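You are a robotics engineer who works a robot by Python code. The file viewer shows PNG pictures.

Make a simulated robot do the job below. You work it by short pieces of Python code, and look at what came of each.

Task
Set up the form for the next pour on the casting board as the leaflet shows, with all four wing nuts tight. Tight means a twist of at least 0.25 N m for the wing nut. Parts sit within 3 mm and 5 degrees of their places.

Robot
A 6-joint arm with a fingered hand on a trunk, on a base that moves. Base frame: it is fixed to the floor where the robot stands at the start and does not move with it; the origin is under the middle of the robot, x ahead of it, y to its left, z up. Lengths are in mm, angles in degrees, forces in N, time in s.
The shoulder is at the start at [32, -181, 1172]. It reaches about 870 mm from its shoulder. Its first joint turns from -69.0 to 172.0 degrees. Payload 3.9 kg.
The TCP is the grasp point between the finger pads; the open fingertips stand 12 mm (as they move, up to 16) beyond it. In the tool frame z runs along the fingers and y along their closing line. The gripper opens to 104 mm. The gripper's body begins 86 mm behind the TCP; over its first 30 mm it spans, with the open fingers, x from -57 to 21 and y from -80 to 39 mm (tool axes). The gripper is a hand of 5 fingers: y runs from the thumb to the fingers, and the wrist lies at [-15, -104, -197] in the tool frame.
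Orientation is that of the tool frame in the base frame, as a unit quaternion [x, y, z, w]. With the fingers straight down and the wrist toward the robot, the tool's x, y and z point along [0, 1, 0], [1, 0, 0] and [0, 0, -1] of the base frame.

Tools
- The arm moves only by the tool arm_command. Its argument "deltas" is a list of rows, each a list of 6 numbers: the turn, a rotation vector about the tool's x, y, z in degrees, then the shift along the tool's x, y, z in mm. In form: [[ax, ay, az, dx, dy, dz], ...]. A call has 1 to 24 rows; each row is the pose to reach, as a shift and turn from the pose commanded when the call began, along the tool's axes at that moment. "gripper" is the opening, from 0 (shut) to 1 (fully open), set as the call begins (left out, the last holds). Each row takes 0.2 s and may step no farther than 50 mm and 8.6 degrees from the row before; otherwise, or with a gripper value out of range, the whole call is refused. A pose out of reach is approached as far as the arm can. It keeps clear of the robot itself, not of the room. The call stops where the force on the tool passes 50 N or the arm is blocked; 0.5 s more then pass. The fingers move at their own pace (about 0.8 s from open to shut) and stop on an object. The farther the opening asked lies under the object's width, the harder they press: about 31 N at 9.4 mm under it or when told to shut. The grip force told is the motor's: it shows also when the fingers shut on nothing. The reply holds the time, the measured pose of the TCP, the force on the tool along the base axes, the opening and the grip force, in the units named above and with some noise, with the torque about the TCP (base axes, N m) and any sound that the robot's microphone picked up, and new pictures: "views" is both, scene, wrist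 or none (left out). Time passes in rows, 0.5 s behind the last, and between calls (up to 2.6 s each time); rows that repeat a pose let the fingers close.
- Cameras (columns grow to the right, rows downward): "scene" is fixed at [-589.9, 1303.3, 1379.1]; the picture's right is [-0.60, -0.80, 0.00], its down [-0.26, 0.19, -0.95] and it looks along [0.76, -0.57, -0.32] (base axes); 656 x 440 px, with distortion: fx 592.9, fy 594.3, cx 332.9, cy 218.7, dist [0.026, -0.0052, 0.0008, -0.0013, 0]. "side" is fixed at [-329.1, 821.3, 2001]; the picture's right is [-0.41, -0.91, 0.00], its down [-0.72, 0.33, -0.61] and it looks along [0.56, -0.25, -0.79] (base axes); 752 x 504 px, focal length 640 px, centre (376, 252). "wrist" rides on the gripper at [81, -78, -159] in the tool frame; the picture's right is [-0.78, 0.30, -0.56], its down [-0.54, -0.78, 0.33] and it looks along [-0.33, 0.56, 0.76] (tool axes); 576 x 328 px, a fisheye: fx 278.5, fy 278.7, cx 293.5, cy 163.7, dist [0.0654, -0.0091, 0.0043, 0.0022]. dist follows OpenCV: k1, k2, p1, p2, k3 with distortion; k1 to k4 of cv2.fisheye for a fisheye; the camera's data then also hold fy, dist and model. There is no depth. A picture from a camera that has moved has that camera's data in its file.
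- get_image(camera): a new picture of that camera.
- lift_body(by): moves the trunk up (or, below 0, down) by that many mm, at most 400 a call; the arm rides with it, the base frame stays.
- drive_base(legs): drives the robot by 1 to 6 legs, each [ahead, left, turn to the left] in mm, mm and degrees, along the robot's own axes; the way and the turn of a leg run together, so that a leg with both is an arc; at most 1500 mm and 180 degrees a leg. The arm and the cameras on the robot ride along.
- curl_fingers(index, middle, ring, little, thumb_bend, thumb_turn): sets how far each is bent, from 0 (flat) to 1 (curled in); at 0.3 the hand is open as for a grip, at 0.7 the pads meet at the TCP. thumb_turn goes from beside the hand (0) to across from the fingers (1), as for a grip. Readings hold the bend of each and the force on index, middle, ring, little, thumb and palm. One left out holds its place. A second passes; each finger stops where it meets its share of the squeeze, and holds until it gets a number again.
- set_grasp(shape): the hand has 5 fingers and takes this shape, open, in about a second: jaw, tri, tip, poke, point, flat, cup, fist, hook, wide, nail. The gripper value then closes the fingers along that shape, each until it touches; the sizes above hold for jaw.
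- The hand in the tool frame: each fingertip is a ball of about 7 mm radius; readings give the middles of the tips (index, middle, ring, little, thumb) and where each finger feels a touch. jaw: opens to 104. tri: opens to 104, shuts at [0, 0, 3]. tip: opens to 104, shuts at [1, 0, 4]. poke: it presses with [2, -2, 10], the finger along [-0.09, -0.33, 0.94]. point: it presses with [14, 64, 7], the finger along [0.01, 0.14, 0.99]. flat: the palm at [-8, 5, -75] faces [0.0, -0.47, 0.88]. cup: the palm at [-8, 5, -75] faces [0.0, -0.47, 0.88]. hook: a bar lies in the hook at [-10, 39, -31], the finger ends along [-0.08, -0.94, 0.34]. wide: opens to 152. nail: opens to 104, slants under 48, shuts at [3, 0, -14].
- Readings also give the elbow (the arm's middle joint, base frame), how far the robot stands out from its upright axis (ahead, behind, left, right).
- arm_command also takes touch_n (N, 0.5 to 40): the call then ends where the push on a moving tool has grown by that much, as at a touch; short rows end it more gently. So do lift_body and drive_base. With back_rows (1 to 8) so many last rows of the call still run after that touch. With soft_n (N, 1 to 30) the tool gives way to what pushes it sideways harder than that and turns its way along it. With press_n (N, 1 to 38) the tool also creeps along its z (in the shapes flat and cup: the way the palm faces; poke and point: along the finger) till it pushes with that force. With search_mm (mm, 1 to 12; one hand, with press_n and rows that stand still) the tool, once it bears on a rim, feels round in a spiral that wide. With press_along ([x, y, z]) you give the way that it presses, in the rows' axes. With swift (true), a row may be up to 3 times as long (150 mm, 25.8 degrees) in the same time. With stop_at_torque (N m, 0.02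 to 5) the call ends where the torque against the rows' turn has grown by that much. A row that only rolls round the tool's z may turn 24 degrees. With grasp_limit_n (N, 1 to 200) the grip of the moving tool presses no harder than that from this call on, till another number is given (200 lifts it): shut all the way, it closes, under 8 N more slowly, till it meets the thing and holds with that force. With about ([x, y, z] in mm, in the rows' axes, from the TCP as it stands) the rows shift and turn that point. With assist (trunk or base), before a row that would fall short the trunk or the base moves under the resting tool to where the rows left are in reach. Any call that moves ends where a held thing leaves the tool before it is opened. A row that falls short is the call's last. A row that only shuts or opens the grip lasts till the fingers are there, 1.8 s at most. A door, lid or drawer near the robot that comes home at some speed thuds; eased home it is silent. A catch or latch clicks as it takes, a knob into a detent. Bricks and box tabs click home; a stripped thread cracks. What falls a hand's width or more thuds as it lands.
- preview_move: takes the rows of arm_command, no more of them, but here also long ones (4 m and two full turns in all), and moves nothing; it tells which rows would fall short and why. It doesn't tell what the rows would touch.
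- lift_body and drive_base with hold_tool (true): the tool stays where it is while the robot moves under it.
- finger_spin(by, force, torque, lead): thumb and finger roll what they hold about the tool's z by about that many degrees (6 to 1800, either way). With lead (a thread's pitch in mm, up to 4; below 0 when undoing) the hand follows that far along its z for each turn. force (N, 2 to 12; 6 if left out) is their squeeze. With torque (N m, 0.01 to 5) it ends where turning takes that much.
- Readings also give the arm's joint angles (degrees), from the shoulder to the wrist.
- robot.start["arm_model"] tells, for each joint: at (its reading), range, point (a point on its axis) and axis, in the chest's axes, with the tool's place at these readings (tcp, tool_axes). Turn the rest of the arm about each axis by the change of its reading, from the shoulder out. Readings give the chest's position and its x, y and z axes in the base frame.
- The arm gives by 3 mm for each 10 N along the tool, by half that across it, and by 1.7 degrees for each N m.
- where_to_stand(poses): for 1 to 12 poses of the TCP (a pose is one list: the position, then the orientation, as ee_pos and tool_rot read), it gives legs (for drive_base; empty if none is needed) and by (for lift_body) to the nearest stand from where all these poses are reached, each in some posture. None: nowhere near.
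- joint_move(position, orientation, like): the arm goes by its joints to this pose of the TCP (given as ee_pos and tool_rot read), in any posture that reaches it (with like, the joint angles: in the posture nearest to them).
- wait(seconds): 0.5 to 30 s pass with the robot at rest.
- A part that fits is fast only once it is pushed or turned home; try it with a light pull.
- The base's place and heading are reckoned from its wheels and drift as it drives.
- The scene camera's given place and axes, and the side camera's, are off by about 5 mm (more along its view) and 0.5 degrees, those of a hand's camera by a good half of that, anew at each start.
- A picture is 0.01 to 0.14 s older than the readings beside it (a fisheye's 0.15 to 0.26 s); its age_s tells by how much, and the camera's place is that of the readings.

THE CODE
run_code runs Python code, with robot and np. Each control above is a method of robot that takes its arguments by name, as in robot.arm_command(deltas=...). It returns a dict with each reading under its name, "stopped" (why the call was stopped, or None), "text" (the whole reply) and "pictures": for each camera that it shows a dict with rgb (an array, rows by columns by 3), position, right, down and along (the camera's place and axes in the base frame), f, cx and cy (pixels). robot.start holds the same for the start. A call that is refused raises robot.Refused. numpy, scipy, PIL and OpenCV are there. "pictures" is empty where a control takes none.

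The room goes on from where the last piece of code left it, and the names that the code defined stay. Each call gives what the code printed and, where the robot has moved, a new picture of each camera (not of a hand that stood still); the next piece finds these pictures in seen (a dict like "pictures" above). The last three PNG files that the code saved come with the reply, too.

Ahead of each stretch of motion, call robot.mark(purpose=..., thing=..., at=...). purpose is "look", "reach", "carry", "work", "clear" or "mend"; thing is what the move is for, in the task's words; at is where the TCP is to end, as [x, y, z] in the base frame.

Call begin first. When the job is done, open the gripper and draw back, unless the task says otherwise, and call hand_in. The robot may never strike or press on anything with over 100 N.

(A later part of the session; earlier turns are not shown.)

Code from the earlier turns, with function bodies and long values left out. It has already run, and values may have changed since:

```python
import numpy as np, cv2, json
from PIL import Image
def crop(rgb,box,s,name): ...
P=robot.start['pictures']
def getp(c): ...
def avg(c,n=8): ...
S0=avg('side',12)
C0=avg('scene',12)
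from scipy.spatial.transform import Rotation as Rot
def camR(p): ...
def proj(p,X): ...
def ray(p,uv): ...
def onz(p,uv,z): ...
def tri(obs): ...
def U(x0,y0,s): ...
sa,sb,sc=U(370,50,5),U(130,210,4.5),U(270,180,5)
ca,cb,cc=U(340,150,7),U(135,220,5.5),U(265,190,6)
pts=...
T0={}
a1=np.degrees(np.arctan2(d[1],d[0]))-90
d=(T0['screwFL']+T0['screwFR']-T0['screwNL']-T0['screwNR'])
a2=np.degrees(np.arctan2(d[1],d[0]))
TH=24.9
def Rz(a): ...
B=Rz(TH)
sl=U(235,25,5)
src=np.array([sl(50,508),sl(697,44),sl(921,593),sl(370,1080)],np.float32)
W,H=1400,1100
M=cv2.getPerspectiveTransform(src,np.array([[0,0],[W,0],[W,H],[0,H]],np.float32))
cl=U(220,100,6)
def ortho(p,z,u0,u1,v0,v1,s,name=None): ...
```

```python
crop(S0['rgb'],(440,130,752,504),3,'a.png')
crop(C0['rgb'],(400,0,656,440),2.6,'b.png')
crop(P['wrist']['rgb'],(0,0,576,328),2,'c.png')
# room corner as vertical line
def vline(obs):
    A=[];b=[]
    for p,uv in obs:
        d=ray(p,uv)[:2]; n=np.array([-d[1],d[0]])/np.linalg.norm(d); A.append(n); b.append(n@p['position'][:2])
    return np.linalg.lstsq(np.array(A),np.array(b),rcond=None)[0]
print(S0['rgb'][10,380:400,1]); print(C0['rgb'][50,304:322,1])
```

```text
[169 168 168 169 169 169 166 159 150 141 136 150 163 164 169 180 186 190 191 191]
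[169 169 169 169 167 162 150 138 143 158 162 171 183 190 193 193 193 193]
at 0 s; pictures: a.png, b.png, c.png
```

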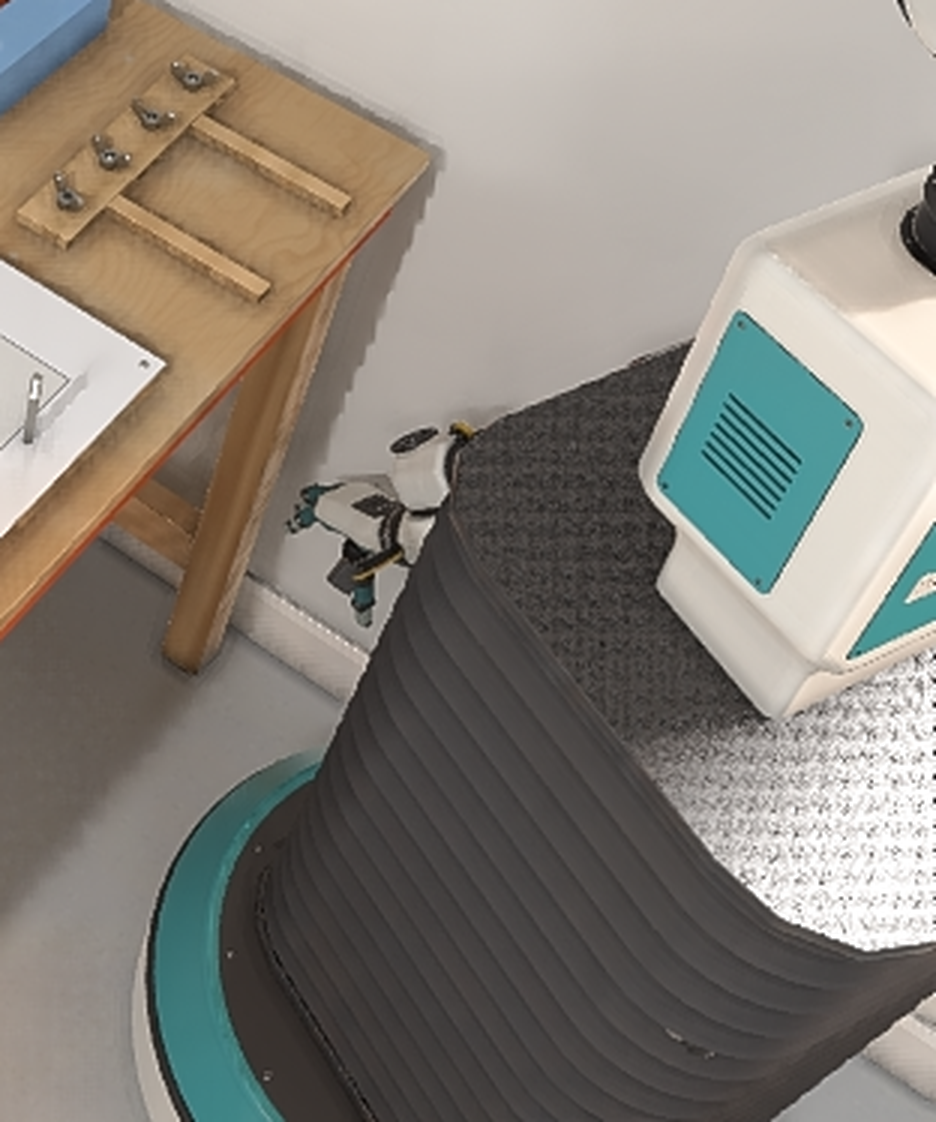

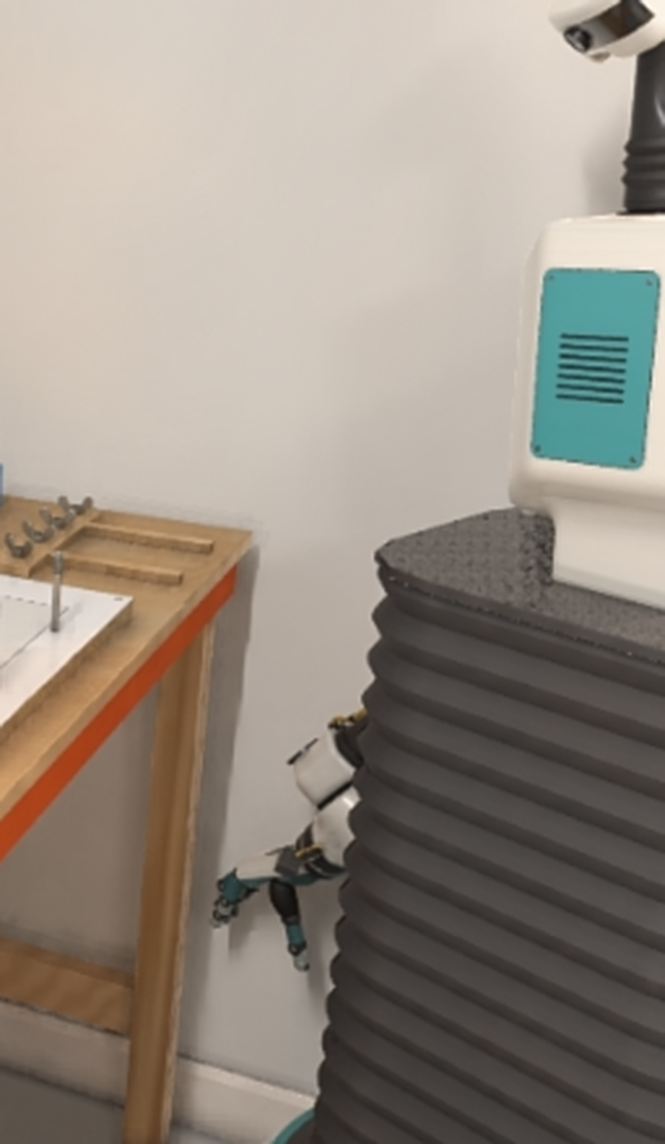

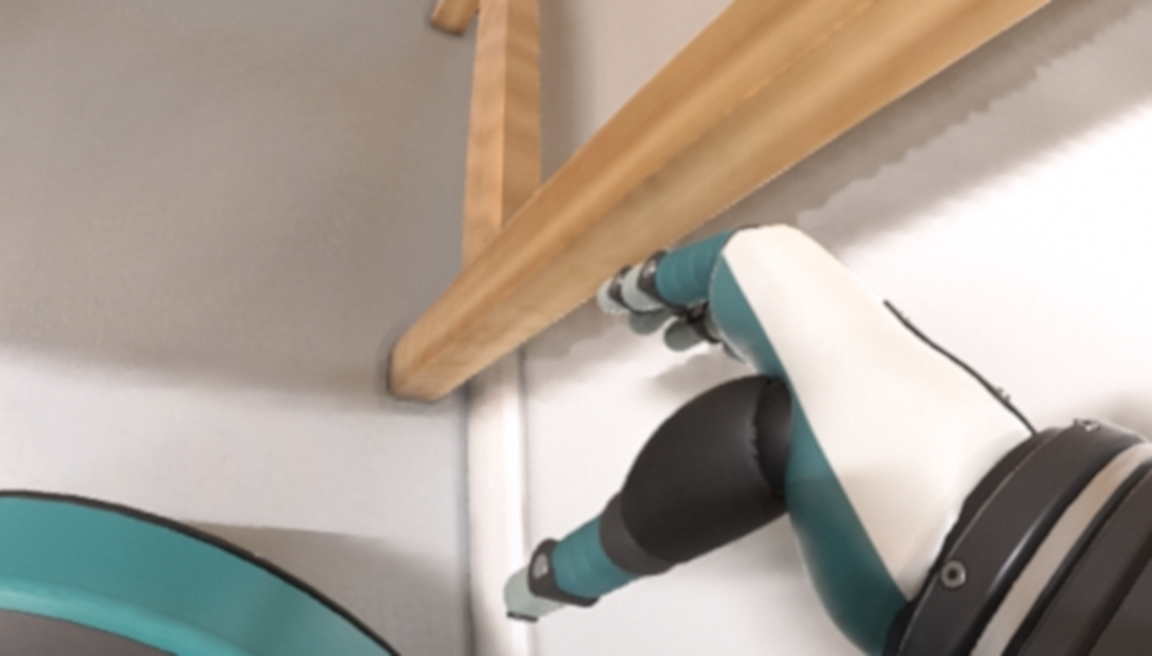

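```python
W0=P['wrist']
print('corner',B.T@np.append(vline([(S0,(392,10)),(C0,(313,50))]),0))
for uv in [(234,300),(234,220),(236,325)]: print('skirt',B.T@onz(W0,uv,0))
for uv in [(195,195),(215,200),(196,175)]: print('leg',B.T@onz(W0,uv,0))
s2=U(440,130,3); c2=U(400,0,2.6)
for uv in [(235,627),(340,700),(110,550)]: print('skirt side',B.T@onz(S0,s2(*uv),0))
for uv in [(165,660),(195,672),(218,650)]: print('leg side',B.T@onz(S0,s2(*uv),0))
print('bellows',tri([(S0,s2(462,440)),(C0,c2(378,552))]))
for n,t,a,b in [('thumb',[-0.4,-58.9,2.1],s2(364,618),c2(302,964)),('index',[6.2,58.2,3.5],s2(293,525),c2(218,920))]:
    X=np.array(robot.start['ee_pos'])+Rot.from_quat(robot.start['tool_rot']).apply(t)
    print(n,X,proj(S0,X),a,proj(C0,X),b)
AM=robot.start['arm_model']
IDX=[0,1,3,4,5,6]
Pj=np.array(AM['point']);Aj=np.array(AM['axis']);q0=np.array(AM['at']);RG=np.array(AM['range'])
TA=np.array(AM['tool_axes']).T; u_,_,v_=np.linalg.svd(TA); TA=u_@v_
def fk(q):
    R=np.eye(3);t=np.zeros(3);pts=[]
    for i in IDX:
        pts.append(R@Pj[i]+t)
        Ri=Rot.from_rotvec(Aj[i]/np.linalg.norm(Aj[i])*np.radians(q[i]-q0[i])).as_matrix()
        t=t+R@(Pj[i]-Ri@Pj[i]); R=R@Ri
    return R@np.array(AM['tcp'])+t,R@TA,np.array(pts)
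print(fk(q0)); print(fk(np.zeros(7)))
```

```text
corner [1022.16 -313.54    0.  ]
skirt [ 214.05 -320.32    0.  ]
skirt [ 376.23 -323.33    0.  ]
skirt [ 163.88 -322.43    0.  ]
leg [ 420.15 -238.34    0.  ]
leg [ 414.62 -280.96    0.  ]
leg [ 462.38 -237.92    0.  ]
skirt side [ 416.64 -322.97   -0.  ]
skirt side [ 270.88 -320.44    0.  ]
skirt side [ 592.28 -314.37   -0.  ]
leg side [ 454.68 -231.5     0.  ]
leg side [ 418.99 -241.23    0.  ]
leg side [ 414.76 -283.51    0.  ]
bellows (array([174.53, 107.67, 944.74]), [array([0.9, 0.5]), array([-0.9, -0.1])])
thumb [309.  -65.1 374.1] [[562.62 336.19]] [560.83 335.5 ] [[517.93 371.29]] [515.65 370.27]
index [426.1 -58.5 372.7] [[538.37 306.39]] [537.17 304.5 ] [[485.26 355.37]] [483.35 353.35]
(array([ 441.1,  -62.9, -761.4]), array([[ 0.  ,  1.  ,  0.09],
       [ 1.  ,  0.  , -0.  ],
       [-0.  ,  0.09, -1.  ]]), array([[  38.9, -110.1,    1.1],
       [  38.9, -179.8,    1.2],
       [ 193.7, -122.1, -287.1],
       [ 233.2, -104.4, -378.8],
       [ 320.1,  -77.6, -573.8],
       [ 356.9,  -77.7, -614.7]]))
(array([   4.31, -227.52, -853.14]), array([[ 0. ,  0.8, -0.6],
       [ 1. , -0. , -0. ],
       [-0. , -0.6, -0.8]]), array([[  38.9 , -110.1 ,    1.1 ],
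       [  38.9 , -179.8 ,    1.2 ],
       [  69.06, -180.23, -329.71],
       [  39.25, -180.33, -426.63],
       [  39.36, -242.34, -632.67],
       [  39.46, -242.34, -687.68]]))
at 0 s; pictures: none, as the robot has not moved
```

```python
CH0=np.array(robot.start['chest axes']).T; CP0=np.array(robot.start['chest position'])-np.array([0.5,-2.1,0])
_,TR0,P0=fk(np.zeros(7)); TP0=fk(np.zeros(7))[0]
AX0=np.array([[0,-1,0],[-1,0,0],[0,-1,0],[0,0,-1],[0,-1,0],[0,0,-1]],float)
# axes at zero
def axes_at(q):
    R=np.eye(3);out=[]
    for i in IDX:
        a=Aj[i]/np.linalg.norm(Aj[i]); out.append(R@a)
        R=R@Rot.from_rotvec(a*np.radians(q[i]-q0[i])).as_matrix()
    return np.array(out)
AX0=axes_at(np.zeros(7)); print(AX0)
def rod(a,t):
    K=np.array([[0,-a[2],a[1]],[a[2],0,-a[0]],[-a[1],a[0],0]]); return np.eye(3)+np.sin(t)*K+(1-np.cos(t))*K@K
WC=np.array([39.3,-180.3,-632.7])
def fk6(q):
    R=np.eye(3);t=np.zeros(3);pts=[];ax=[];wc=None
    for i in range(6):
        pts.append(R@P0[i]+t); ax.append(R@AX0[i])
        if i==4: wc=R@WC+t
        Ri=rod(AX0[i],np.radians(q[i])); t=t+R@(P0[i]-Ri@P0[i]); R=R@Ri
    return R@TP0+t,R@TR0,np.array(pts),np.array(ax),wc
LO=RG[IDX,0];HI=RG[IDX,1]
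def rv(R):
    return Rot.from_matrix(R).as_rotvec()
def ik6(p,R,q,it=40):
    q=np.array(q,float)
    for k in range(it):
        tp,tR,pts,ax,wc=fk6(q)
        e=np.concatenate([p-tp,200*rv(R@tR.T)])
        if np.linalg.norm(e)<0.05: break
        J=np.vstack([np.cross(ax,tp-pts).T,200*ax.T])
        dq=np.degrees(J.T@np.linalg.solve(J@J.T+25*np.eye(6),e)); m=np.abs(dq).max()
        if m>20: dq*=20/m
        q=np.clip(q+dq,LO,HI)
    return q,np.linalg.norm(e),np.linalg.svd(np.vstack([np.cross(ax,tp-pts).T,200*ax.T]))[1][-1]
def chest(st):  # stand in bench frame: u,v,heading,lift
    Rb=Rz(st[2]); return Rb@CH0, Rb@CP0+np.array([st[0],st[1],st[3]])
def toolR(yaw,pitch=0,roll=0):
    # yaw: direction of tool y in the bench frame (0=+u, 90=+v); pitch about tool y, roll about tool x
    R=Rz(yaw)@np.array([[0,1,0],[1,0,0],[0,0,-1.]])
    return R@Rot.from_euler('y',pitch,degrees=True).as_matrix()@Rot.from_euler('x',roll,degrees=True).as_matrix()
SEEDS=[[30,20,80,a,b,c] for a in(-120,-40,40,120) for b in(-60,60) for c in(-100,0,100)]
def allik(st,p,R):
    Rc,pc=chest(st); out=[]
    for s in SEEDS:
        q,e,sv=ik6(Rc.T@(np.array(p)-pc),Rc.T@R,s)
        if e<1 and not any(np.abs(q-o[0]).max()<3 for o in out): out.append((q,sv))
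    return out
def show(st,name,p,R):
    Rc,pc=chest(st); print(name)
    for q,sv in allik(st,p,R):
        tp,tR,pts,ax,wc=fk6(q); print('   ',q.round(0),'sv%.0f'%sv,'elbow',(Rc@pts[2]+pc).round(0),'wc',(Rc@wc+pc).round(0))
import time; t=time.time()
st=(80,560,0,130)
show(st,'B +v',[632,689,895],toolR(90)); show(st,'A -v',[632,646,895],toolR(-90)); show(st,'A +v',[632,646,895],toolR(90))
show(st,'near',[453,245,915],toolR(0)); show(st,'far',[651,245,915],toolR(0)); show(st,'far -u',[651,245,915],toolR(180))
print(time.time()-t)
```

```text
[[-0. -1.  0.]
 [-1.  0. -0.]
 [-0. -1.  0.]
 [ 0. -0. -1.]
 [-0. -1.  0.]
 [ 0. -0. -1.]]
B +v
    [  51.  -15.   40. -154.   80.   98.] sv52 elbow [ 362.  469. 1102.] wc [ 655.  535. 1055.]
A -v
A +v
    [  48.  -11.   47. -152.   85.   96.] sv64 elbow [ 354.  447. 1085.] wc [ 654.  492. 1055.]
near
    [-17.  40. 132.  21. -69.  28.] sv41 elbow [  47.  169. 1055.] wc [ 326.  285. 1095.]
    [ -16.   73.  119. -137.   49. -142.] sv42 elbow [ 105.   65. 1199.] wc [ 379.  181. 1135.]
    [-53. 103. 126.  -8. -38. 109.] sv37 elbow [ 192.   59. 1318.] wc [ 302.  209. 1077.]
far
    [ 26.  15.  92.  15. -77.   1.] sv101 elbow [ 257.  296. 1016.] wc [ 546.  292. 1112.]
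far -u
1.7828168869018555
at 0 s; pictures: none, as the robot has not moved
```

```python
from scipy.spatial.transform import Slerp
def follow(st,poses,q,n=4):
    Rc,pc=chest(st); qs=[];worst=1e9;marg=1e9
    for i in range(len(poses)):
        if i==0: seq=[poses[0]]
        else:
            (pa,Ra),(pb,Rb_)=poses[i-1],poses[i]; r=rv(Ra.T@Rb_)
            seq=[(np.array(pa)+(np.array(pb)-np.array(pa))*s,Ra@Rot.from_rotvec(r*s).as_matrix()) for s in np.arange(1,n+1)/n]
        for p,R in seq:
            q,e,sv=ik6(Rc.T@(np.array(p)-pc),Rc.T@R,q,25)
            if e>1: return None
            worst=min(worst,sv); marg=min(marg,(q-LO).min(),(HI-q).min())
        qs.append(q)
    return worst,marg,np.array(qs)
import itertools
tasks={'B':[([453,245,915],toolR(0)),([453,245,1010],toolR(0)),([632,689,1010],toolR(90)),([632,689,895],toolR(90))],
 'A':[([651,245,915],toolR(0)),([651,245,1010],toolR(0)),([632,646,1010],toolR(-90)),([632,646,895],toolR(-90))]}
t=time.time(); res=[]
for v,h,l in itertools.product((350,450,550,650,750),(-20,0,20,40,60),(0,130)):
    st=(90,v,h,l); o=[follow(st,tasks[k],[20,20,90,0,-70,0],3) for k in tasks]
    print(st,[None if x is None else (round(x[0]),round(x[1])) for x in o]) if any(x is not None for x in o) else None
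print(time.time()-t)
```

```text
1.6378142833709717
at 0 s; pictures: none, as the robot has not moved
```

```python
for st in [(90,550,0,130),(90,550,30,130),(90,700,0,0),(90,700,20,50),(90,550,30,0)]:
    print(st)
    for k in tasks:
        for p,R in tasks[k][1:]:
            show(st,k+str(p),p,R)
```

```text
(90, 550, 0, 130)
B[453, 245, 1010]
B[632, 689, 1010]
    [  52.  -19.   58. -156.   97.  108.] sv76 elbow [ 374.  478. 1114.] wc [ 666.  537. 1172.]
B[632, 689, 895]
    [  49.  -17.   43. -155.   81.   99.] sv57 elbow [ 362.  466. 1094.] wc [ 656.  536. 1055.]
A[651, 245, 1010]
    [ 32.  16. 104.  16. -93.   4.] sv86 elbow [ 293.  280. 1032.] wc [ 543.  292. 1205.]
A[632, 646, 1010]
A[632, 646, 895]
(90, 550, 30, 130)
B[453, 245, 1010]
B[632, 689, 1010]
    [  38.    4.  101.   37. -110.  -41.] sv88 elbow [ 395.  496. 1042.] wc [ 600.  617. 1232.]
    [  39.   18.   84. -131.   98.  128.] sv109 elbow [ 433.  423. 1059.] wc [ 685.  546. 1178.]
B[632, 689, 895]
    [ 30.   3.  91.  34. -94. -51.] sv104 elbow [ 360.  481. 1016.] wc [ 608.  623. 1121.]
    [  31.   16.   74. -132.   84.  117.] sv102 elbow [ 398.  417. 1031.] wc [ 675.  540. 1059.]
A[651, 245, 1010]
A[632, 646, 1010]
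A[632, 646, 895]
(90, 700, 0, 0)
B[453, 245, 1010]
B[632, 689, 1010]
B[632, 689, 895]
    [  50.   -2.   70. -142.  109.  106.] sv100 elbow [376. 533. 958.] wc [ 664.  537. 1056.]
A[651, 245, 1010]
    [ 48.  41.  92.  41. -97.   2.] sv66 elbow [ 313.  303. 1010.] wc [ 545.  292. 1206.]
    [  50.   52.   74. -128.   88.  167.] sv73 elbow [ 286.  260. 1050.] wc [ 536.  170. 1199.]
    [-28. 138.  94. 130. -17.   8.] sv12 elbow [ 280.  298. 1361.] wc [ 539.  291. 1202.]
A[632, 646, 1010]
A[632, 646, 895]
(90, 700, 20, 50)
B[453, 245, 1010]
B[632, 689, 1010]
    [  45.   26.   86. -117.  109.  126.] sv98 elbow [ 434.  478. 1017.] wc [ 684.  545. 1177.]
B[632, 689, 895]
    [  32.   14.  102.   52. -108.  -48.] sv87 elbow [371. 526. 951.] wc [ 606.  622. 1120.]
    [  34.   25.   82. -121.   98.  115.] sv102 elbow [390. 470. 974.] wc [ 674.  540. 1059.]
A[651, 245, 1010]
A[632, 646, 1010]
A[632, 646, 895]
(90, 550, 30, 0)
B[453, 245, 1010]
B[632, 689, 1010]
    [  54.   18.   86. -128.  111.  138.] sv106 elbow [481. 449. 989.] wc [ 693.  551. 1182.]
B[632, 689, 895]
    [  39.    4.  102.   38. -111.  -39.] sv86 elbow [401. 499. 917.] wc [ 599.  616. 1116.]
    [  41.   18.   84. -130.   99.  130.] sv109 elbow [439. 425. 935.] wc [ 686.  546. 1064.]
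A[651, 245, 1010]
A[632, 646, 1010]
A[632, 646, 895]
at 0 s; pictures: none, as the robot has not moved
```

```python
def yawmap(z,l,xs=(700,600,500,400,300),ys=(200,100,0,-100,-200,-300,-400,-500)):
    st=(0,0,0,l); Rc,pc=chest(st); print('z',z,'lift',l); print('     ',''.join('%12d'%y for y in ys))
    for x in xs:
        row=''
        for y in ys:
            ok=[]
            for yaw in range(-150,181,15):
                R=toolR(yaw); good=False
                for s in ([30,20,90,0,-70,-yaw],[10,50,110,40,-70,-yaw]):
                    q,e,sv=ik6(Rc.T@(np.array([x,y,z])-pc),Rc.T@R,np.clip(s,LO,HI),25)
                    if e<1 and q[4]<0 and sv>25 and q[1]<100: good=True;break
                if good: ok.append(yaw)
            row+='%12s'%(('%d..%d%s'%(ok[0],ok[-1],'*' if len(ok)!=(ok[-1]-ok[0])//15+1 else '')) if ok else '-')
        print('%5d'%x,row)
t=time.time()
yawmap(900,0);yawmap(1010,0);yawmap(900,160);yawmap(1010,160);print(time.time()-t)
```

```text
z 900 lift 0
               200         100           0        -100        -200        -300        -400        -500
  700            -           -      15..45     -60..60     -60..45     -60..30     -60..15           -
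  600            -           -     45..105       0..90     -90..90    -105..90    -120..60    -105..30
  500            -           -           -      30..45     -90..60     -75..75     -75..75    -105..75
  400            -           -           -           -     -15..75    -60..90*      75..90    -75..90*
  300            -           -           -           -     90..105    120..120    135..135           -
z 1010 lift 0
               200         100           0        -100        -200        -300        -400        -500
  700            -           -      15..60     -60..60     -60..45     -75..30     -60..15           -
  600            -    105..105      45..75       0..45     -75..45     -75..60    -105..60    -105..30
  500            -           -           -           -    -60..-30      15..60     -30..60     -60..60
  400            -           -           -           -      45..75      75..90      75..90      75..75
  300            -           -           -           -    105..105    120..120           -           -
z 900 lift 160
               200         100           0        -100        -200        -300        -400        -500
  700            -           -       0..15     -30..30     -45..30      -45..0           -           -
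  600            -      75..75      30..90     -90..90     -90..75    -105..60     -90..45     -75..15
  500            -           -     60..150     15..105   -120..105   -120..105    -150..90    -135..45
  400            -           -           -      30..90   -105..90*   -105..105   -105..105   -120..105
  300            -           -           -      45..75    -15..105  -105..120*  -105..120*  -105..120*
z 1010 lift 160
               200         100           0        -100        -200        -300        -400        -500
  700            -           -      15..45     -45..45     -60..45     -60..30      -60..0           -
  600            -      90..90     45..105  -105..105*   -120..105    -120..90    -105..60     -90..30
  500            -           -      75..75      30..60     -90..75     -90..75     -90..75    -120..75
  400            -           -           -      45..45     -15..90    -75..90*    -75..90*    -90..90*
  300            -           -           -           -     90..105   -75..120*    120..135    120..120
65.80755281448364
at 0 s; pictures: none, as the robot has not moved
```

```python
def follow2(st,poses,n=3):
    Rc,pc=chest(st); p,R=poses[0]; best=None
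    yaw=np.degrees(np.arctan2(R[1,1],R[0,1]))-st[2]
    for s in ([30,20,90,0,-70,-yaw],[10,50,110,40,-70,-yaw]):
        q,e,sv=ik6(Rc.T@(np.array(p)-pc),Rc.T@R,np.clip(s,LO,HI),30)
        if e<1 and q[4]<0: return follow(st,poses,q,n)
    return None
tasks={'B':[([453,245,915],toolR(0)),([453,245,1000],toolR(0)),([540,470,1000],toolR(45)),([632,689,975],toolR(90)),([632,689,895],toolR(90))],
 'A':[([651,245,915],toolR(0)),([651,245,1000],toolR(0)),([632,646,975],toolR(-90)),([632,646,895],toolR(-90))]}
t=time.time(); res=[]
for u,v,h in itertools.product((-30,10,50,90),(550,625,700,775,850),(-10,0,10,20,30)):
    st=(u,v,h,165); o=[follow2(st,tasks[k],3) for k in tasks]
    print(st,[None if x is None else (round(x[0]),round(x[1])) for x in o]) if any(x is not None for x in o) else None
print(time.time()-t)
```

```text
(10, 625, 20, 165) [None, (2, 3)]
(10, 700, 10, 165) [None, (6, 5)]
(10, 700, 20, 165) [None, (35, 4)]
(10, 775, 10, 165) [None, (10, 10)]
(10, 775, 20, 165) [None, (31, 4)]
(50, 700, 10, 165) [None, (59, 3)]
(50, 775, 0, 165) [None, (36, 1)]
(50, 775, 10, 165) [None, (48, 6)]
(90, 700, 10, 165) [None, (43, 0)]
(90, 775, -10, 165) [(17, 4), None]
(90, 775, 10, 165) [None, (40, 4)]
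(90, 850, -10, 165) [(36, 4), None]
(90, 850, 10, 165) [None, (25, 3)]
5.204565525054932
at 0 s; pictures: none, as the robot has not moved
```

```python
def brod(a,t):
    K=np.array([[0,-a[2],a[1]],[a[2],0,-a[0]],[-a[1],a[0],0]]); return np.eye(3)+np.sin(t)[:,None,None]*K+(1-np.cos(t))[:,None,None]*(K@K)
def bfk(q):
    N=len(q);R=np.tile(np.eye(3),(N,1,1));t=np.zeros((N,3));pts=[];ax=[]
    for i in range(6):
        pts.append(R@P0[i]+t); ax.append(R@AX0[i])
        if i==4: wc=R@WC+t
        Ri=brod(AX0[i],np.radians(q[:,i])); t=t+np.einsum('nij,nj->ni',R,P0[i]-Ri@P0[i]); R=R@Ri
    return R@TP0+t,R@TR0,np.stack(pts,1),np.stack(ax,1),wc
def bik(p,R,q,it=20):
    q=q.copy()
    for k in range(it+1):
        tp,tR,pts,ax,wc=bfk(q)
        e=np.concatenate([p-tp,200*Rot.from_matrix(R@tR.transpose(0,2,1)).as_rotvec()],1)
        J=np.concatenate([np.cross(ax,tp[:,None]-pts),200*ax],2).transpose(0,2,1)
        if k==it: break
        dq=np.degrees((J.transpose(0,2,1)@np.linalg.solve(J@J.transpose(0,2,1)+25*np.eye(6),e[...,None]))[...,0])
        m=np.abs(dq).max(1,keepdims=True); dq*=np.minimum(1,20/np.maximum(m,1e-9)); q=np.clip(q+dq,LO,HI)
    return q,np.linalg.norm(e,axis=1),np.linalg.svd(J,compute_uv=False)[:,-1],pts,wc
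def scan(ST,poses,n=3,flip=False):
    ST=np.array(ST,float);N=len(ST)
    Rb=Rot.from_euler('z',ST[:,2:3],degrees=True).as_matrix(); Rc=Rb@CH0; pc=Rb@CP0+np.stack([ST[:,0],ST[:,1],ST[:,3]],1)
    seq=[poses[0]]
    for (pa,Ra),(pb,Rb_) in zip(poses[:-1],poses[1:]):
        r=rv(Ra.T@Rb_); seq+=[(np.array(pa)+(np.array(pb)-np.array(pa))*s,Ra@Rot.from_rotvec(r*s).as_matrix()) for s in np.arange(1,n+1)/n]
    R=poses[0][1]; yaw=(np.degrees(np.arctan2(R[1,1],R[0,1]))-ST[:,2]+180)%360-180
    q=np.tile([25,30,95,15,-70,0.],(N,1)); q[:,5]=-yaw
    if flip: q[:,3]=-140;q[:,4]=70;q[:,5]=np.clip(180-yaw,-170,170)
    SV=np.full(N,1e9);MG=np.full(N,1e9);CL=np.full(N,1e9);alive=np.arange(N)
    for i,(p,R) in enumerate(seq):
        a=alive
        if len(a)==0: break
        qq,e,sv,pts,wc=bik(np.einsum('nji,nj->ni',Rc[a],np.array(p)-pc[a]),Rc[a].transpose(0,2,1)@R,q[a],25 if i==0 else 8)
        q[a]=qq; SV[a]=np.minimum(SV[a],sv); MG[a]=np.minimum(MG[a],np.minimum(qq-LO,HI-qq).min(1))
        el=np.einsum('nij,nj->ni',Rc[a],pts[:,2])+pc[a]; w=np.einsum('nij,nj->ni',Rc[a],wc)+pc[a]
        cl=np.minimum(el[:,1],w[:,1])+325-55
        cl=np.minimum(cl,np.maximum(el[:,2]-950,384-el[:,0])-55)
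        CL[a]=np.minimum(CL[a],cl)
        bad=(e>1); SV[a[bad]]=-1; alive=a[~bad]
    return SV,MG,CL
def score(r): return np.minimum(np.minimum(r[0]/5,r[1]),r[2]/3)
GR=np.array(list(itertools.product(range(-150,101,25),range(0,951,25),range(-40,71,10),[165])),float)
def best(r,name,k=5):
    s=score(r); o=np.argsort(-s)[:k]; print(name,(s>3).sum())
    for i in o:
        if s[i]>0: print('   ',GR[i],'sv%.0f mg%.0f cl%.0f'%(r[0][i],r[1][i],r[2][i]))
def both(*rs): return tuple(np.min([r[i] for r in rs],0) for i in range(3))
t=time.time(); RS={}
for pt in (-20,0,20):
    RS['B',pt]=scan(GR,[([453,245,915],toolR(0,pt)),([453,245,1000],toolR(0,pt)),([540,470,1000],toolR(45,pt)),([632,689,975],toolR(90,pt)),([632,689,895],toolR(90,pt))])
    RS['A',pt]=scan(GR,[([651,245,915],toolR(0,pt)),([651,245,1000],toolR(0,pt)),([632,646,975],toolR(-90,pt)),([632,646,895],toolR(-90,pt))])
    best(RS['B',pt],'B %d'%pt);best(RS['A',pt],'A %d'%pt)
print(time.time()-t); print(toolR(0,20))
```

```text
B -20 132
    [ 50. 900. -10. 165.] sv64 mg16 cl87
    [ 25. 825. -10. 165.] sv65 mg13 cl90
    [ 50. 875. -10. 165.] sv63 mg16 cl86
    [ 50. 925. -10. 165.] sv63 mg16 cl87
    [ 50. 850. -10. 165.] sv63 mg16 cl85
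A -20 1
    [ 75. 875.   0. 165.] sv20 mg4 cl91
    [ 75. 850.   0. 165.] sv11 mg3 cl84
    [100. 900.   0. 165.] sv31 mg1 cl79
    [ 50. 875.  10. 165.] sv26 mg1 cl91
    [ 50. 850.  10. 165.] sv28 mg0 cl89
B 0 12
    [ 75. 875. -10. 165.] sv37 mg6 cl86
    [ 75. 900. -10. 165.] sv29 mg6 cl96
    [ 75. 850. -10. 165.] sv42 mg6 cl78
    [ 75. 775. -10. 165.] sv38 mg6 cl70
    [ 75. 825. -10. 165.] sv43 mg6 cl73
A 0 33
    [ 25. 750.  10. 165.] sv47 mg9 cl67
    [ 25. 725.  10. 165.] sv47 mg7 cl69
    [ 25. 775.  10. 165.] sv33 mg9 cl66
    [  0. 675.  20. 165.] sv36 mg6 cl67
    [ 50. 750.  10. 165.] sv55 mg6 cl53
B 20 0
A 20 15
    [  0. 650.  20. 165.] sv41 mg8 cl91
    [-25. 625.  20. 165.] sv44 mg8 cl97
    [  0. 675.  20. 165.] sv36 mg10 cl80
    [-25. 650.  20. 165.] sv34 mg10 cl97
    [  0. 625.  20. 165.] sv44 mg6 cl92
13.096290588378906
[[ 0.    1.    0.  ]
 [ 0.94  0.    0.34]
 [ 0.34  0.   -0.94]]
at 0 s; pictures: none, as the robot has not moved
```

```python
HP=np.array([[x,y,z] for x in(-58,24) for y,z in((-68,11),(74,11),(74,-30),(39,-116),(-80,-116))]+[[81+20,-78,-159],[81,-78-20,-159]],float)
def bodypts(st,q):
    Rc,pc=chest(st); tp,tR,pts,ax,wc=fk6(q)
    H=(HP@tR.T+tp)@Rc.T+pc
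    A=np.array([pts[2],(pts[2]+wc)/2,wc,pts[4],pts[5]])@Rc.T+pc
    return H,A
qs_=q0[IDX]
def swing(st,qa,qb):
    um=-1e9;vm=1e9;dev=0
    pa=fk6(qa)[0];pb=fk6(qb)[0]
    for s in np.linspace(0,1,30):
        q=qa+(qb-qa)*s;H,A=bodypts(st,q)
        um=max([um]+list(H[H[:,2]<970,0])+list(A[A[:,2]<1020,0]+55)); vm=min(vm,H[:,1].min(),A[:,1].min()-55)
        p=fk6(q)[0]; dev=max(dev,np.linalg.norm(np.cross(p-pa,pb-pa))/np.linalg.norm(pb-pa))
    return round(um),round(vm),round(dev)
for tgt,yaw in [((580,-208,1020),-100),((520,-300,1030),-60),((480,-400,1030),-60),((480,-400,1030),-90),((420,-450,1030),-60),((420,-450,1030),-30)]:
    Rc,pc=chest((0,0,0,165)); q,e,sv=ik6(Rc.T@(np.array(tgt)-pc),Rc.T@toolR(yaw),[20,30,100,20,-70,-yaw])
    print(tgt,yaw,q.round(0),round(e,1),[swing((0,0,h,165),qs_,q) for h in(-25,-40,-55)])
```

```text
(580, -208, 1020) -100 [  52.  -14.   56.  -48. -111.   96.] 0.0 [(562, -508, 150), (484, -599, 150), (381, -656, 150)]
(520, -300, 1030) -60 [  31.   -3.   98.  -35. -101.   47.] 0.0 [(557, -572, 160), (467, -642, 160), (348, -683, 160)]
(480, -400, 1030) -60 [  24.   18.  106.  -14. -104.   51.] 0.0 [(511, -646, 140), (408, -694, 140), (283, -709, 140)]
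(480, -400, 1030) -90 [  32.   12.   93.  -29. -114.   71.] 0.0 [(514, -643, 141), (420, -693, 141), (301, -709, 141)]
(420, -450, 1030) -60 [   9.   40.  118.    7. -104.   66.] 0.0 [(452, -669, 122), (346, -697, 122), (228, -691, 122)]
(420, -450, 1030) -30 [ -5.  62. 123.  33. -77.  59.] 24.6 [(400, -678, 153), (315, -721, 153), (223, -719, 153)]
at 0 s; pictures: none, as the robot has not moved
```

```python
def detJ(q):
    tp,tR,pts,ax,wc=fk6(q); J=np.vstack([np.cross(ax,tp-pts).T,200*ax.T]); return np.sign(np.linalg.det(J))*np.linalg.svd(J)[1][-1]
for qb in ([52,-14,56,-48,-111,96],[24,18,106,-14,-104,51],[26,15,92,15,-77,1]):
    print([round(detJ(qs_+(np.array(qb)-qs_)*s)) for s in np.linspace(0,1,11)])
def b2w(p,R): return B@np.array(p,float), B@R
def pose7(p,R):
    p,R=b2w(p,R); return list(map(float,p))+list(map(float,Rot.from_matrix(R).as_quat()))
for nm,ps in [('A',[([632,646,895],toolR(-90)),([632,646,975],toolR(-90)),([651,245,1000],toolR(0)),([651,245,915],toolR(0))]),
              ('B',[([632,689,895],toolR(90)),([632,689,975],toolR(90)),([453,245,1000],toolR(0)),([453,245,915],toolR(0))])]:
    r=robot.where_to_stand(poses=[pose7(*x) for x in ps]); print(nm,r)
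```

```text
[-4, -3, -10, -21, -33, -44, -53, -62, -70, -76, -81]
[-4, -4, -15, -31, -50, -69, -88, -104, -104, -94, -81]
[-4, -2, -9, -20, -33, -47, -61, -76, -90, -100, -101]
A {'stopped': None, 'text': 'legs: None\nby: None', 'legs': None, 'by': None, 'pictures': {}}
B {'stopped': None, 'text': 'legs: [[-75.0, 300.0, 0.0], [0.0, 0.0, 60.0]]\nby: -200.0', 'legs': [[-75.0, 300.0, 0.0], [0.0, 0.0, 60.0]], 'by': -200.0, 'pictures': {}}
at 0 s; pictures: scene, wrist, side
```

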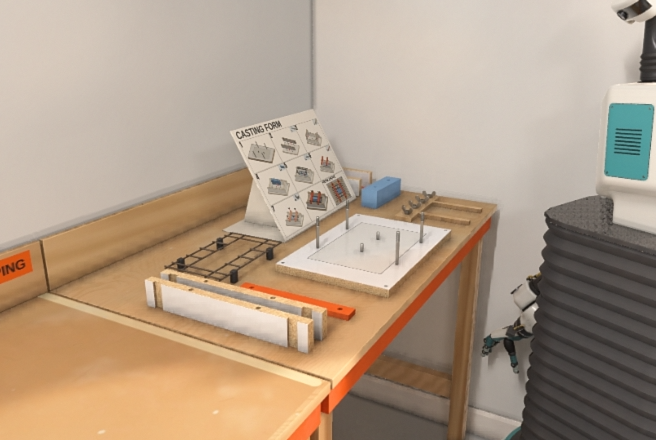

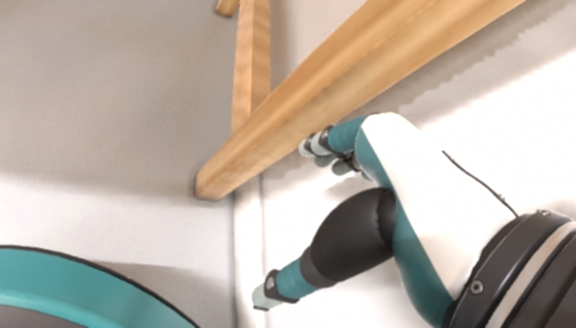

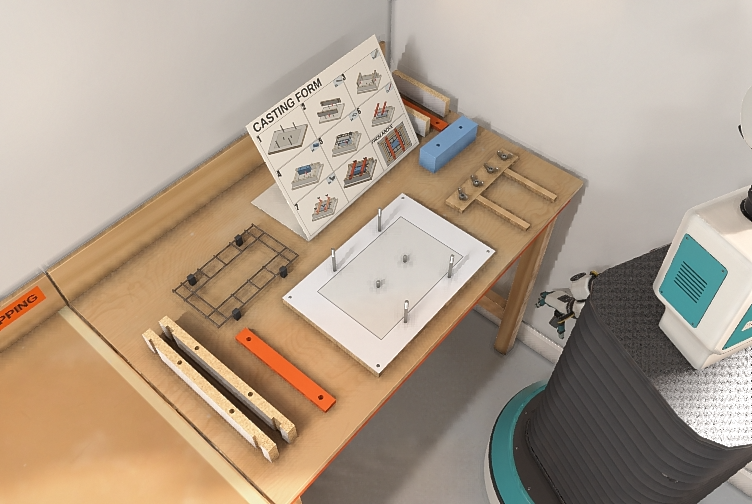

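```python
LAST=robot.start
def rep(r,full=False):
    global LAST
    if 'ee_pos' in r: LAST=r
    p,R=cur()
    e=Rot.from_matrix(toolR(0).T@R)
    print('t',r.get('t'),'stop',r.get('stopped'),'| tcp',p.round(1),'yaw %.1f'%np.degrees(np.arctan2(R[1,1],R[0,1])),'z',R[:,2].round(3).tolist(),'F',(B.T@np.array(r['wrist_force'])).round(1),'M',(B.T@np.array(r['moment'])).round(2),'gap',r['finger_gap'],'gf',r['grasp_force'],'ff',r['finger forces'])
    if full: print(r['text'])
    else:
        for l in r['text'].split('\n'):
            if not any(l.startswith(k) for k in ('t:','ee_pos','tool_rot','wrist_force','moment','finger_gap','grasp_force','shape','bend','finger forces','fingertips','joint angles','elbow','trunk','robot x','stands out','chest')): print('   >',l)
    return r
def cur():
    return B.T@np.array(LAST['ee_pos']), B.T@Rot.from_quat(LAST['tool_rot']).as_matrix()
def stand():
    x,y,h=LAST['robot x, y, heading']; p=B.T@np.array([x,y,0]); return np.array([p[0],p[1],h-TH])
def mark(purpose,thing,p): robot.mark(purpose=purpose,thing=thing,at=[float(x) for x in (B@np.array(p,float)).round(0)])
robot.mark(purpose='reach',thing='far long wall',at=[float(x) for x in (B@np.array([632,646,895.])).round(0)])
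d=B@np.array([-190,480,0.])
r=rep(robot.drive_base(legs=[[float(d[0]),float(d[1]),0]]),True)
if r['stopped'] is None:
    r=rep(robot.lift_body(by=160),True)
print(stand())
```

```text
t 3.5 stop None | tcp [124.3 258.2 376.7] yaw -24.3 z [0.0, 0.004, -1.0] F [ 0.3 -0.3  0.6] M [ 0.05 -0.01  0.02] gap 103.8 gf 0.1 ff [0.1, 0.0, 0.1, 0.1, 0.0, 0.0]
t: 3.5
ee_pos: [4.0, 286.5, 376.7]
tool_rot: [0.703, 0.711, 0.001, -0.002]
wrist_force: [0.4, -0.2, 0.6]
moment: [0.05, 0.01, 0.02]
finger_gap: 103.8
grasp_force: 0.1
shape: jaw
bend: [0.3, 0.3, 0.3, 0.3, 0.3, 0.97]
finger forces: [0.1, 0.0, 0.1, 0.1, 0.0, 0.0]
fingertips: [[6.2, 58.2, 3.5], [-9.9, 59.3, 3.8], [-27.7, 59.8, -0.2], [-43.5, 57.1, -17.7], [-0.4, -58.9, 2.1]]
joint angles: [23.0, -10.1, 0.0, 17.4, 79.8, 9.7, -82.9]
elbow: [-199.9, 223.8, 872.7]
trunk travel left (down, up): [-279.0, 178.0]
robot x, y, heading: [-365.2, 348.5, 0.6]
stands out: [445.0, 322.0, 296.0, 293.0]
chest position: [-371.3, 343.0, 1173.9]
chest axes: [[0.9962, 0.0116, -0.0859], [-0.0115, 0.9999, 0.0019], [0.0859, -0.0009, 0.9963]]
t 5.9 stop None | tcp [155.8 243.7 567.8] yaw -24.2 z [0.067, -0.026, -0.997] F [0.4 0.1 0.4] M [-0.    0.02 -0.03] gap 103.8 gf 0.1 ff [0.1, 0.0, 0.1, 0.0, 0.0, 0.0]
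t: 5.9
ee_pos: [38.7, 286.6, 567.8]
tool_rot: [0.702, 0.711, 0.027, 0.024]
wrist_force: [0.3, 0.2, 0.4]
moment: [-0.01, 0.02, -0.03]
finger_gap: 103.8
grasp_force: 0.1
shape: jaw
bend: [0.3, 0.3, 0.3, 0.3, 0.3, 0.97]
finger forces: [0.1, 0.0, 0.1, 0.0, 0.0, 0.0]
fingertips: [[6.2, 58.2, 3.5], [-9.9, 59.3, 3.8], [-27.7, 59.8, -0.2], [-43.5, 57.1, -17.7], [-0.4, -58.9, 2.1]]
joint angles: [20.0, -8.5, 0.0, 22.3, 96.6, 7.8, -99.7]
elbow: [-213.6, 212.4, 1040.4]
trunk travel left (down, up): [-439.0, 18.0]
robot x, y, heading: [-365.2, 348.5, 0.6]
stands out: [477.0, 322.0, 296.0, 293.0]
chest position: [-394.0, 343.7, 1337.3]
chest axes: [[0.9999, 0.0115, -0.002], [-0.0115, 0.9999, 0.001], [0.002, -0.0009, 1.0]]
the hand was carried 34.0 mm aside
[-184.52  469.87  -24.3 ]
at 6 s; pictures: scene, wrist, side
```

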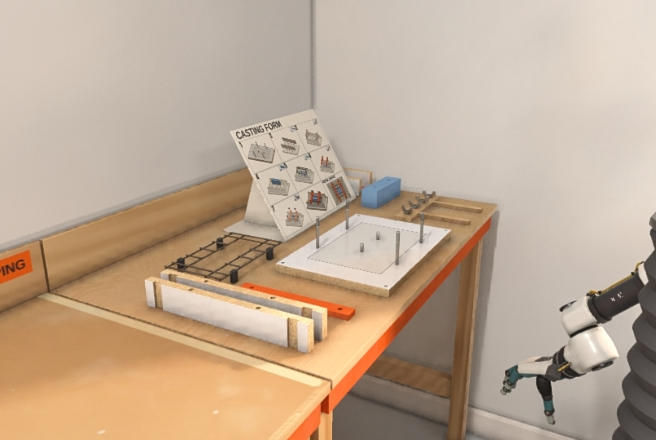

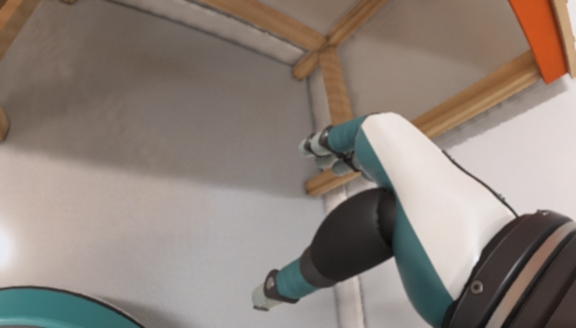

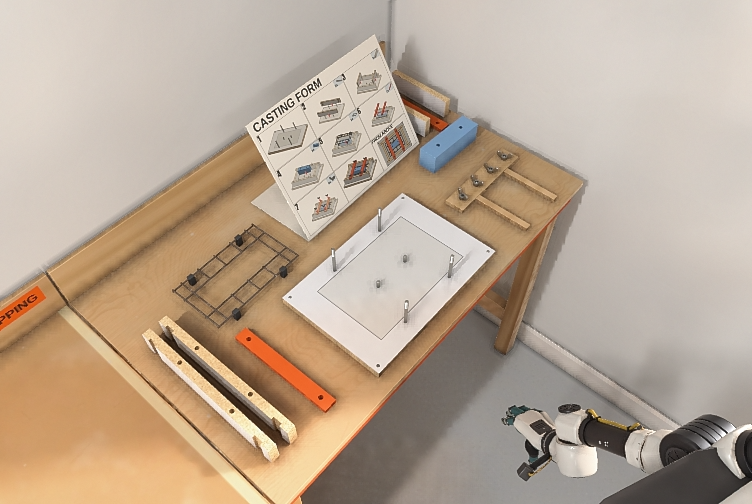

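```python
CH0=np.eye(3); CP0=np.array([-25.,-1.,1337.3])
GR=np.array(list(itertools.product(range(-150,101,25),range(0,951,25),range(-40,71,5),[0])),float)
for pt in (-20,-10,0,10):
    RS['B',pt]=scan(GR,[([453,245,915],toolR(0,pt)),([453,245,1000],toolR(0,pt)),([540,470,1000],toolR(45,pt)),([632,689,975],toolR(90,pt)),([632,689,895],toolR(90,pt))])
    RS['A',pt]=scan(GR,[([651,245,915],toolR(0,pt)),([651,245,1000],toolR(0,pt)),([632,646,975],toolR(-90,pt)),([632,646,895],toolR(-90,pt))])
    best(RS['B',pt],'B %d'%pt,3);best(RS['A',pt],'A %d'%pt,3)
crop(seen['side']['rgb'],(490,380,690,500),6,'a.png');crop(seen['scene']['rgb'],(490,280,640,435),6,'b.png')
```

```text
B -20 251
    [ 50. 850. -10.   0.] sv67 mg16 cl89
    [ 75. 875. -15.   0.] sv70 mg13 cl81
    [100. 925. -20.   0.] sv66 mg13 cl84
A -20 0
    [100. 875.   0.   0.] sv32 mg3 cl87
    [ 75. 875.   5.   0.] sv12 mg4 cl97
    [100. 850.   0.   0.] sv27 mg2 cl80
B -10 83
    [ 75. 850. -10.   0.] sv56 mg12 cl85
    [ 75. 875. -10.   0.] sv55 mg12 cl89
    [ 75. 825. -10.   0.] sv55 mg12 cl81
A -10 16
    [ 75. 825.   0.   0.] sv30 mg7 cl86
    [100. 850.   0.   0.] sv33 mg5 cl72
    [100. 825.   0.   0.] sv52 mg5 cl71
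B 0 25
    [ 75. 875.  -5.   0.] sv33 mg8 cl93
    [100. 925. -10.   0.] sv29 mg5 cl105
    [100. 850. -15.   0.] sv28 mg5 cl83
A 0 57
    [ 50. 750.  10.   0.] sv53 mg8 cl63
    [ 50. 775.  10.   0.] sv41 mg8 cl62
    [ 25. 725.  15.   0.] sv45 mg8 cl69
B 10 0
    [100. 850.  -5.   0.] sv15 mg2 cl92
    [100. 875.  -5.   0.] sv4 mg2 cl102
    [100. 925.   0.   0.] sv20 mg0 cl120
A 10 49
    [  0. 675.  20.   0.] sv46 mg12 cl69
    [ 50. 725.  15.   0.] sv44 mg9 cl64
    [ 25. 700.  15.   0.] sv48 mg8 cl69
at 6 s; pictures: a.png, b.png
```

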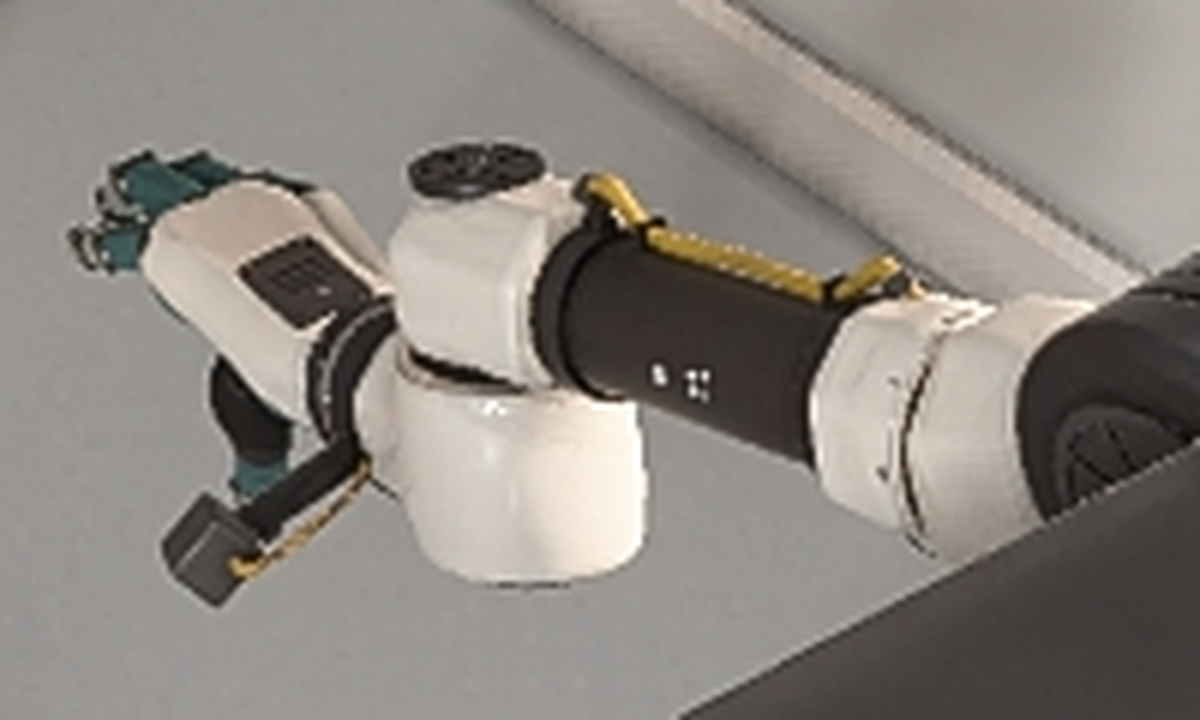

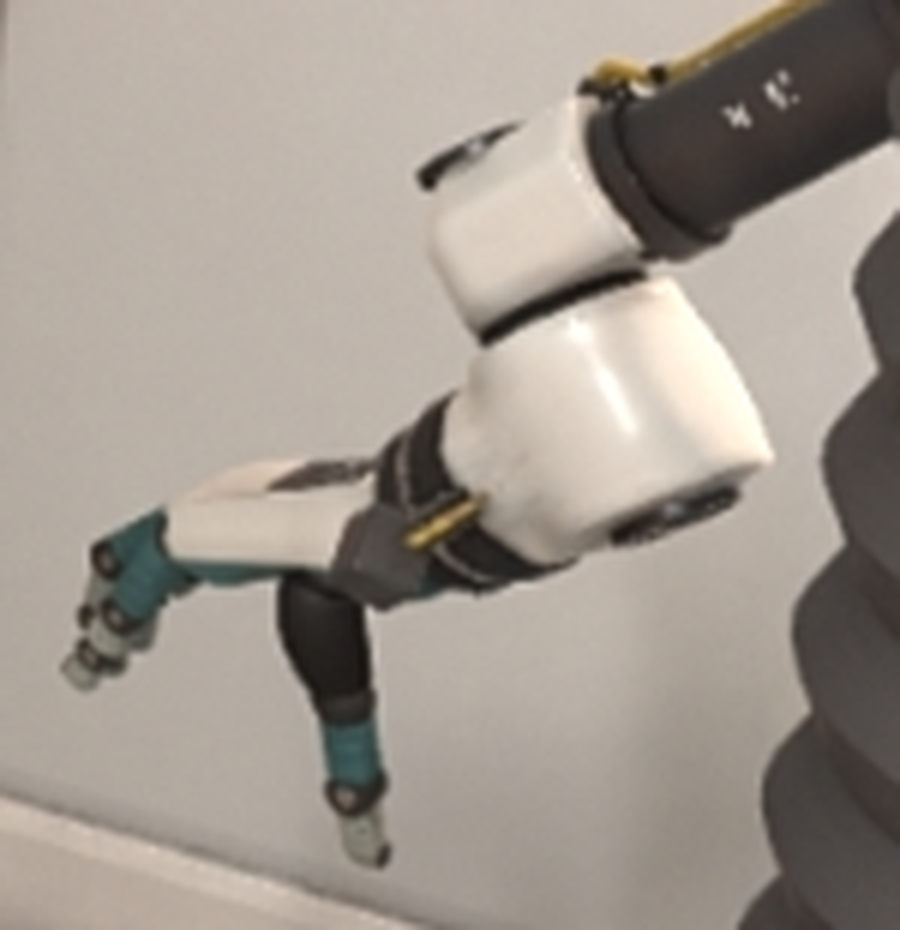

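```python
def qnow(): return np.array(LAST['joint angles'])[IDX]
stA=(45,745,11,0)
print(follow2(stA,[([651,245,915],toolR(0)),([651,245,1000],toolR(0)),([640,450,1000],toolR(-45)),([632,646,1000],toolR(-90)),([632,646,895],toolR(-90))]))
Rc,pc=chest(stA); qh,e,sv=ik6(Rc.T@(np.array([632,646,1010])-pc),Rc.T@toolR(-90),[50,0,60,-40,-100,90]); print(qh,e,sv)
st=tuple(stand())+(0,)
print(swing(st,qnow(),qh))
for s in np.linspace(0,1,9):
    H,A=bodypts(st,qnow()+(qh-qnow())*s); i=H[:,0].argmax(); print(H[i].round(0),H[:,2].min().round(0))
```

```text
(np.float64(53.02440719809316), np.float64(5.004912808706848), array([[  25.57,   44.44,   57.44,   47.39,  -54.86,  -13.66],
       [  24.12,   51.36,   70.17,   49.74,  -64.2 ,   -5.07],
       [  26.59,   14.25,   88.82,  -15.65,  -92.17,   48.26],
       [  45.16,  -13.86,   54.83,  -47.06, -110.  ,   98.85],
       [  43.36,  -12.5 ,   38.77,  -43.54,  -96.54,  110.94]]))
[  45.68  -13.95   55.75  -47.42 -111.07   97.85] 0.005824838341166769 80.8283411299449
(381, -24, 154)
[239. 235. 566.] 555.0
[323. 258. 637.] 587.0
[366. 284. 691.] 629.0
[380. 292. 721.] 674.0
[380. 244. 769.] 692.0
[370. 184. 787.] 726.0
[ 373.  184. 1027.] 793.0
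[ 389.  118. 1080.] 881.0
[ 365.   55. 1169.] 999.0
at 6 s; pictures: none, as the robot has not moved
```

```python
for tgt,yaw in [((500,-330,1030),-75),((480,-350,1020),-70),((470,-380,1020),-70),((450,-380,1010),-70)]:
    Rc,pc=chest((0,0,0,0)); q,e,sv=ik6(Rc.T@(np.array(tgt)-pc),Rc.T@toolR(yaw),[20,30,100,20,-70,-yaw])
    print(tgt,yaw,q.round(0),round(e,1),round(sv),swing(st,qnow(),q), chest(stA)[0]@fk6(q)[0]+chest(stA)[1])
```

```text
(500, -330, 1030) -75 [  29.    0.   92.  -37. -106.   60.] 0.0 111 (373, -114, 150) [ 598.78  516.47 1030.  ]
(480, -350, 1020) -70 [  24.    5.   98.  -31. -105.   56.] 0.0 101 (362, -122, 145) [ 582.96  493.02 1020.  ]
(470, -380, 1020) -70 [  22.   10.  100.  -25. -106.   57.] 0.0 95 (353, -145, 139) [ 578.86  461.66 1020.  ]
(450, -380, 1010) -70 [  18.   11.  104.  -24. -106.   58.] 0.0 90 (345, -137, 135) [ 559.23  457.84 1010.  ]
at 6 s; pictures: none, as the robot has not moved
```

```python
def tipsW(r=None):
    r=r or LAST
    return np.array(r['ee_pos'])+Rot.from_quat(r['tool_rot']).apply(np.array(r['fingertips']))
print(proj(C0,tipsW()),(550.7,421.5),(503,391))
def chestnow():
    Rc=np.array(LAST['chest axes']).T; u_,_,v_=np.linalg.svd(Rc); return B.T@(u_@v_), B.T@np.array(LAST['chest position'])
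def q7(q): return [float(x) for x in (q[0],q[1],0,q[2],q[3],q[4],q[5])]
Rc,pc=chest((0,0,0,0)); q,e,sv=ik6(Rc.T@(np.array((450,-380,1020))-pc),Rc.T@toolR(-70),[20,30,100,20,-70,70])
Rc,pc=chestnow(); tp,tR,*_=fk6(q); ps=pose7(Rc@tp+pc,Rc@tR); print(q,Rc@tp+pc)
r=rep(robot.joint_move(position=ps[:3],orientation=ps[3:],like=q7(q)),True)
```

```text
[[506.31 392.93]
 [510.27 390.23]
 [515.13 385.91]
 [521.51 377.84]
 [553.56 420.97]] (550.7, 421.5) (503, 391)
[  19.31   11.33  104.68  -24.26 -107.51   56.74] [  64.38  -62.41 1018.7 ]
t 10.6 stop None | tcp [  65.   -63.3 1019.3] yaw -94.2 z [-0.0, 0.006, -1.0] F [-0.3 -0.3  0.7] M [ 0.   -0.02  0.  ] gap 103.5 gf 0.1 ff [0.0, 0.0, 0.0, 0.0, 0.0, 0.1]
t: 10.6
ee_pos: [85.6, -30.0, 1019.3]
tool_rot: [0.984, 0.18, -0.001, -0.003]
wrist_force: [-0.1, -0.4, 0.7]
moment: [0.01, -0.02, 0.0]
finger_gap: 103.5
grasp_force: 0.1
shape: jaw
bend: [0.3, 0.3, 0.3, 0.3, 0.3, 0.97]
finger forces: [0.0, 0.0, 0.0, 0.0, 0.0, 0.1]
fingertips: [[6.2, 58.2, 3.5], [-9.9, 59.3, 3.8], [-27.7, 59.8, -0.2], [-43.5, 57.1, -17.7], [-0.4, -58.9, 2.1]]
joint angles: [19.6, 11.2, 0.0, 105.4, -24.4, -108.3, 56.3]
elbow: [-213.4, 100.7, 1040.5]
trunk travel left (down, up): [-439.0, 18.0]
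robot x, y, heading: [-365.2, 348.4, 0.6]
stands out: [481.0, 322.0, 296.0, 459.0]
chest position: [-394.9, 342.5, 1335.9]
chest axes: [[0.9999, 0.0115, -0.0021], [-0.0115, 0.9999, 0.0025], [0.0021, -0.0025, 1.0]]
at 11 s; pictures: scene, wrist, side
```

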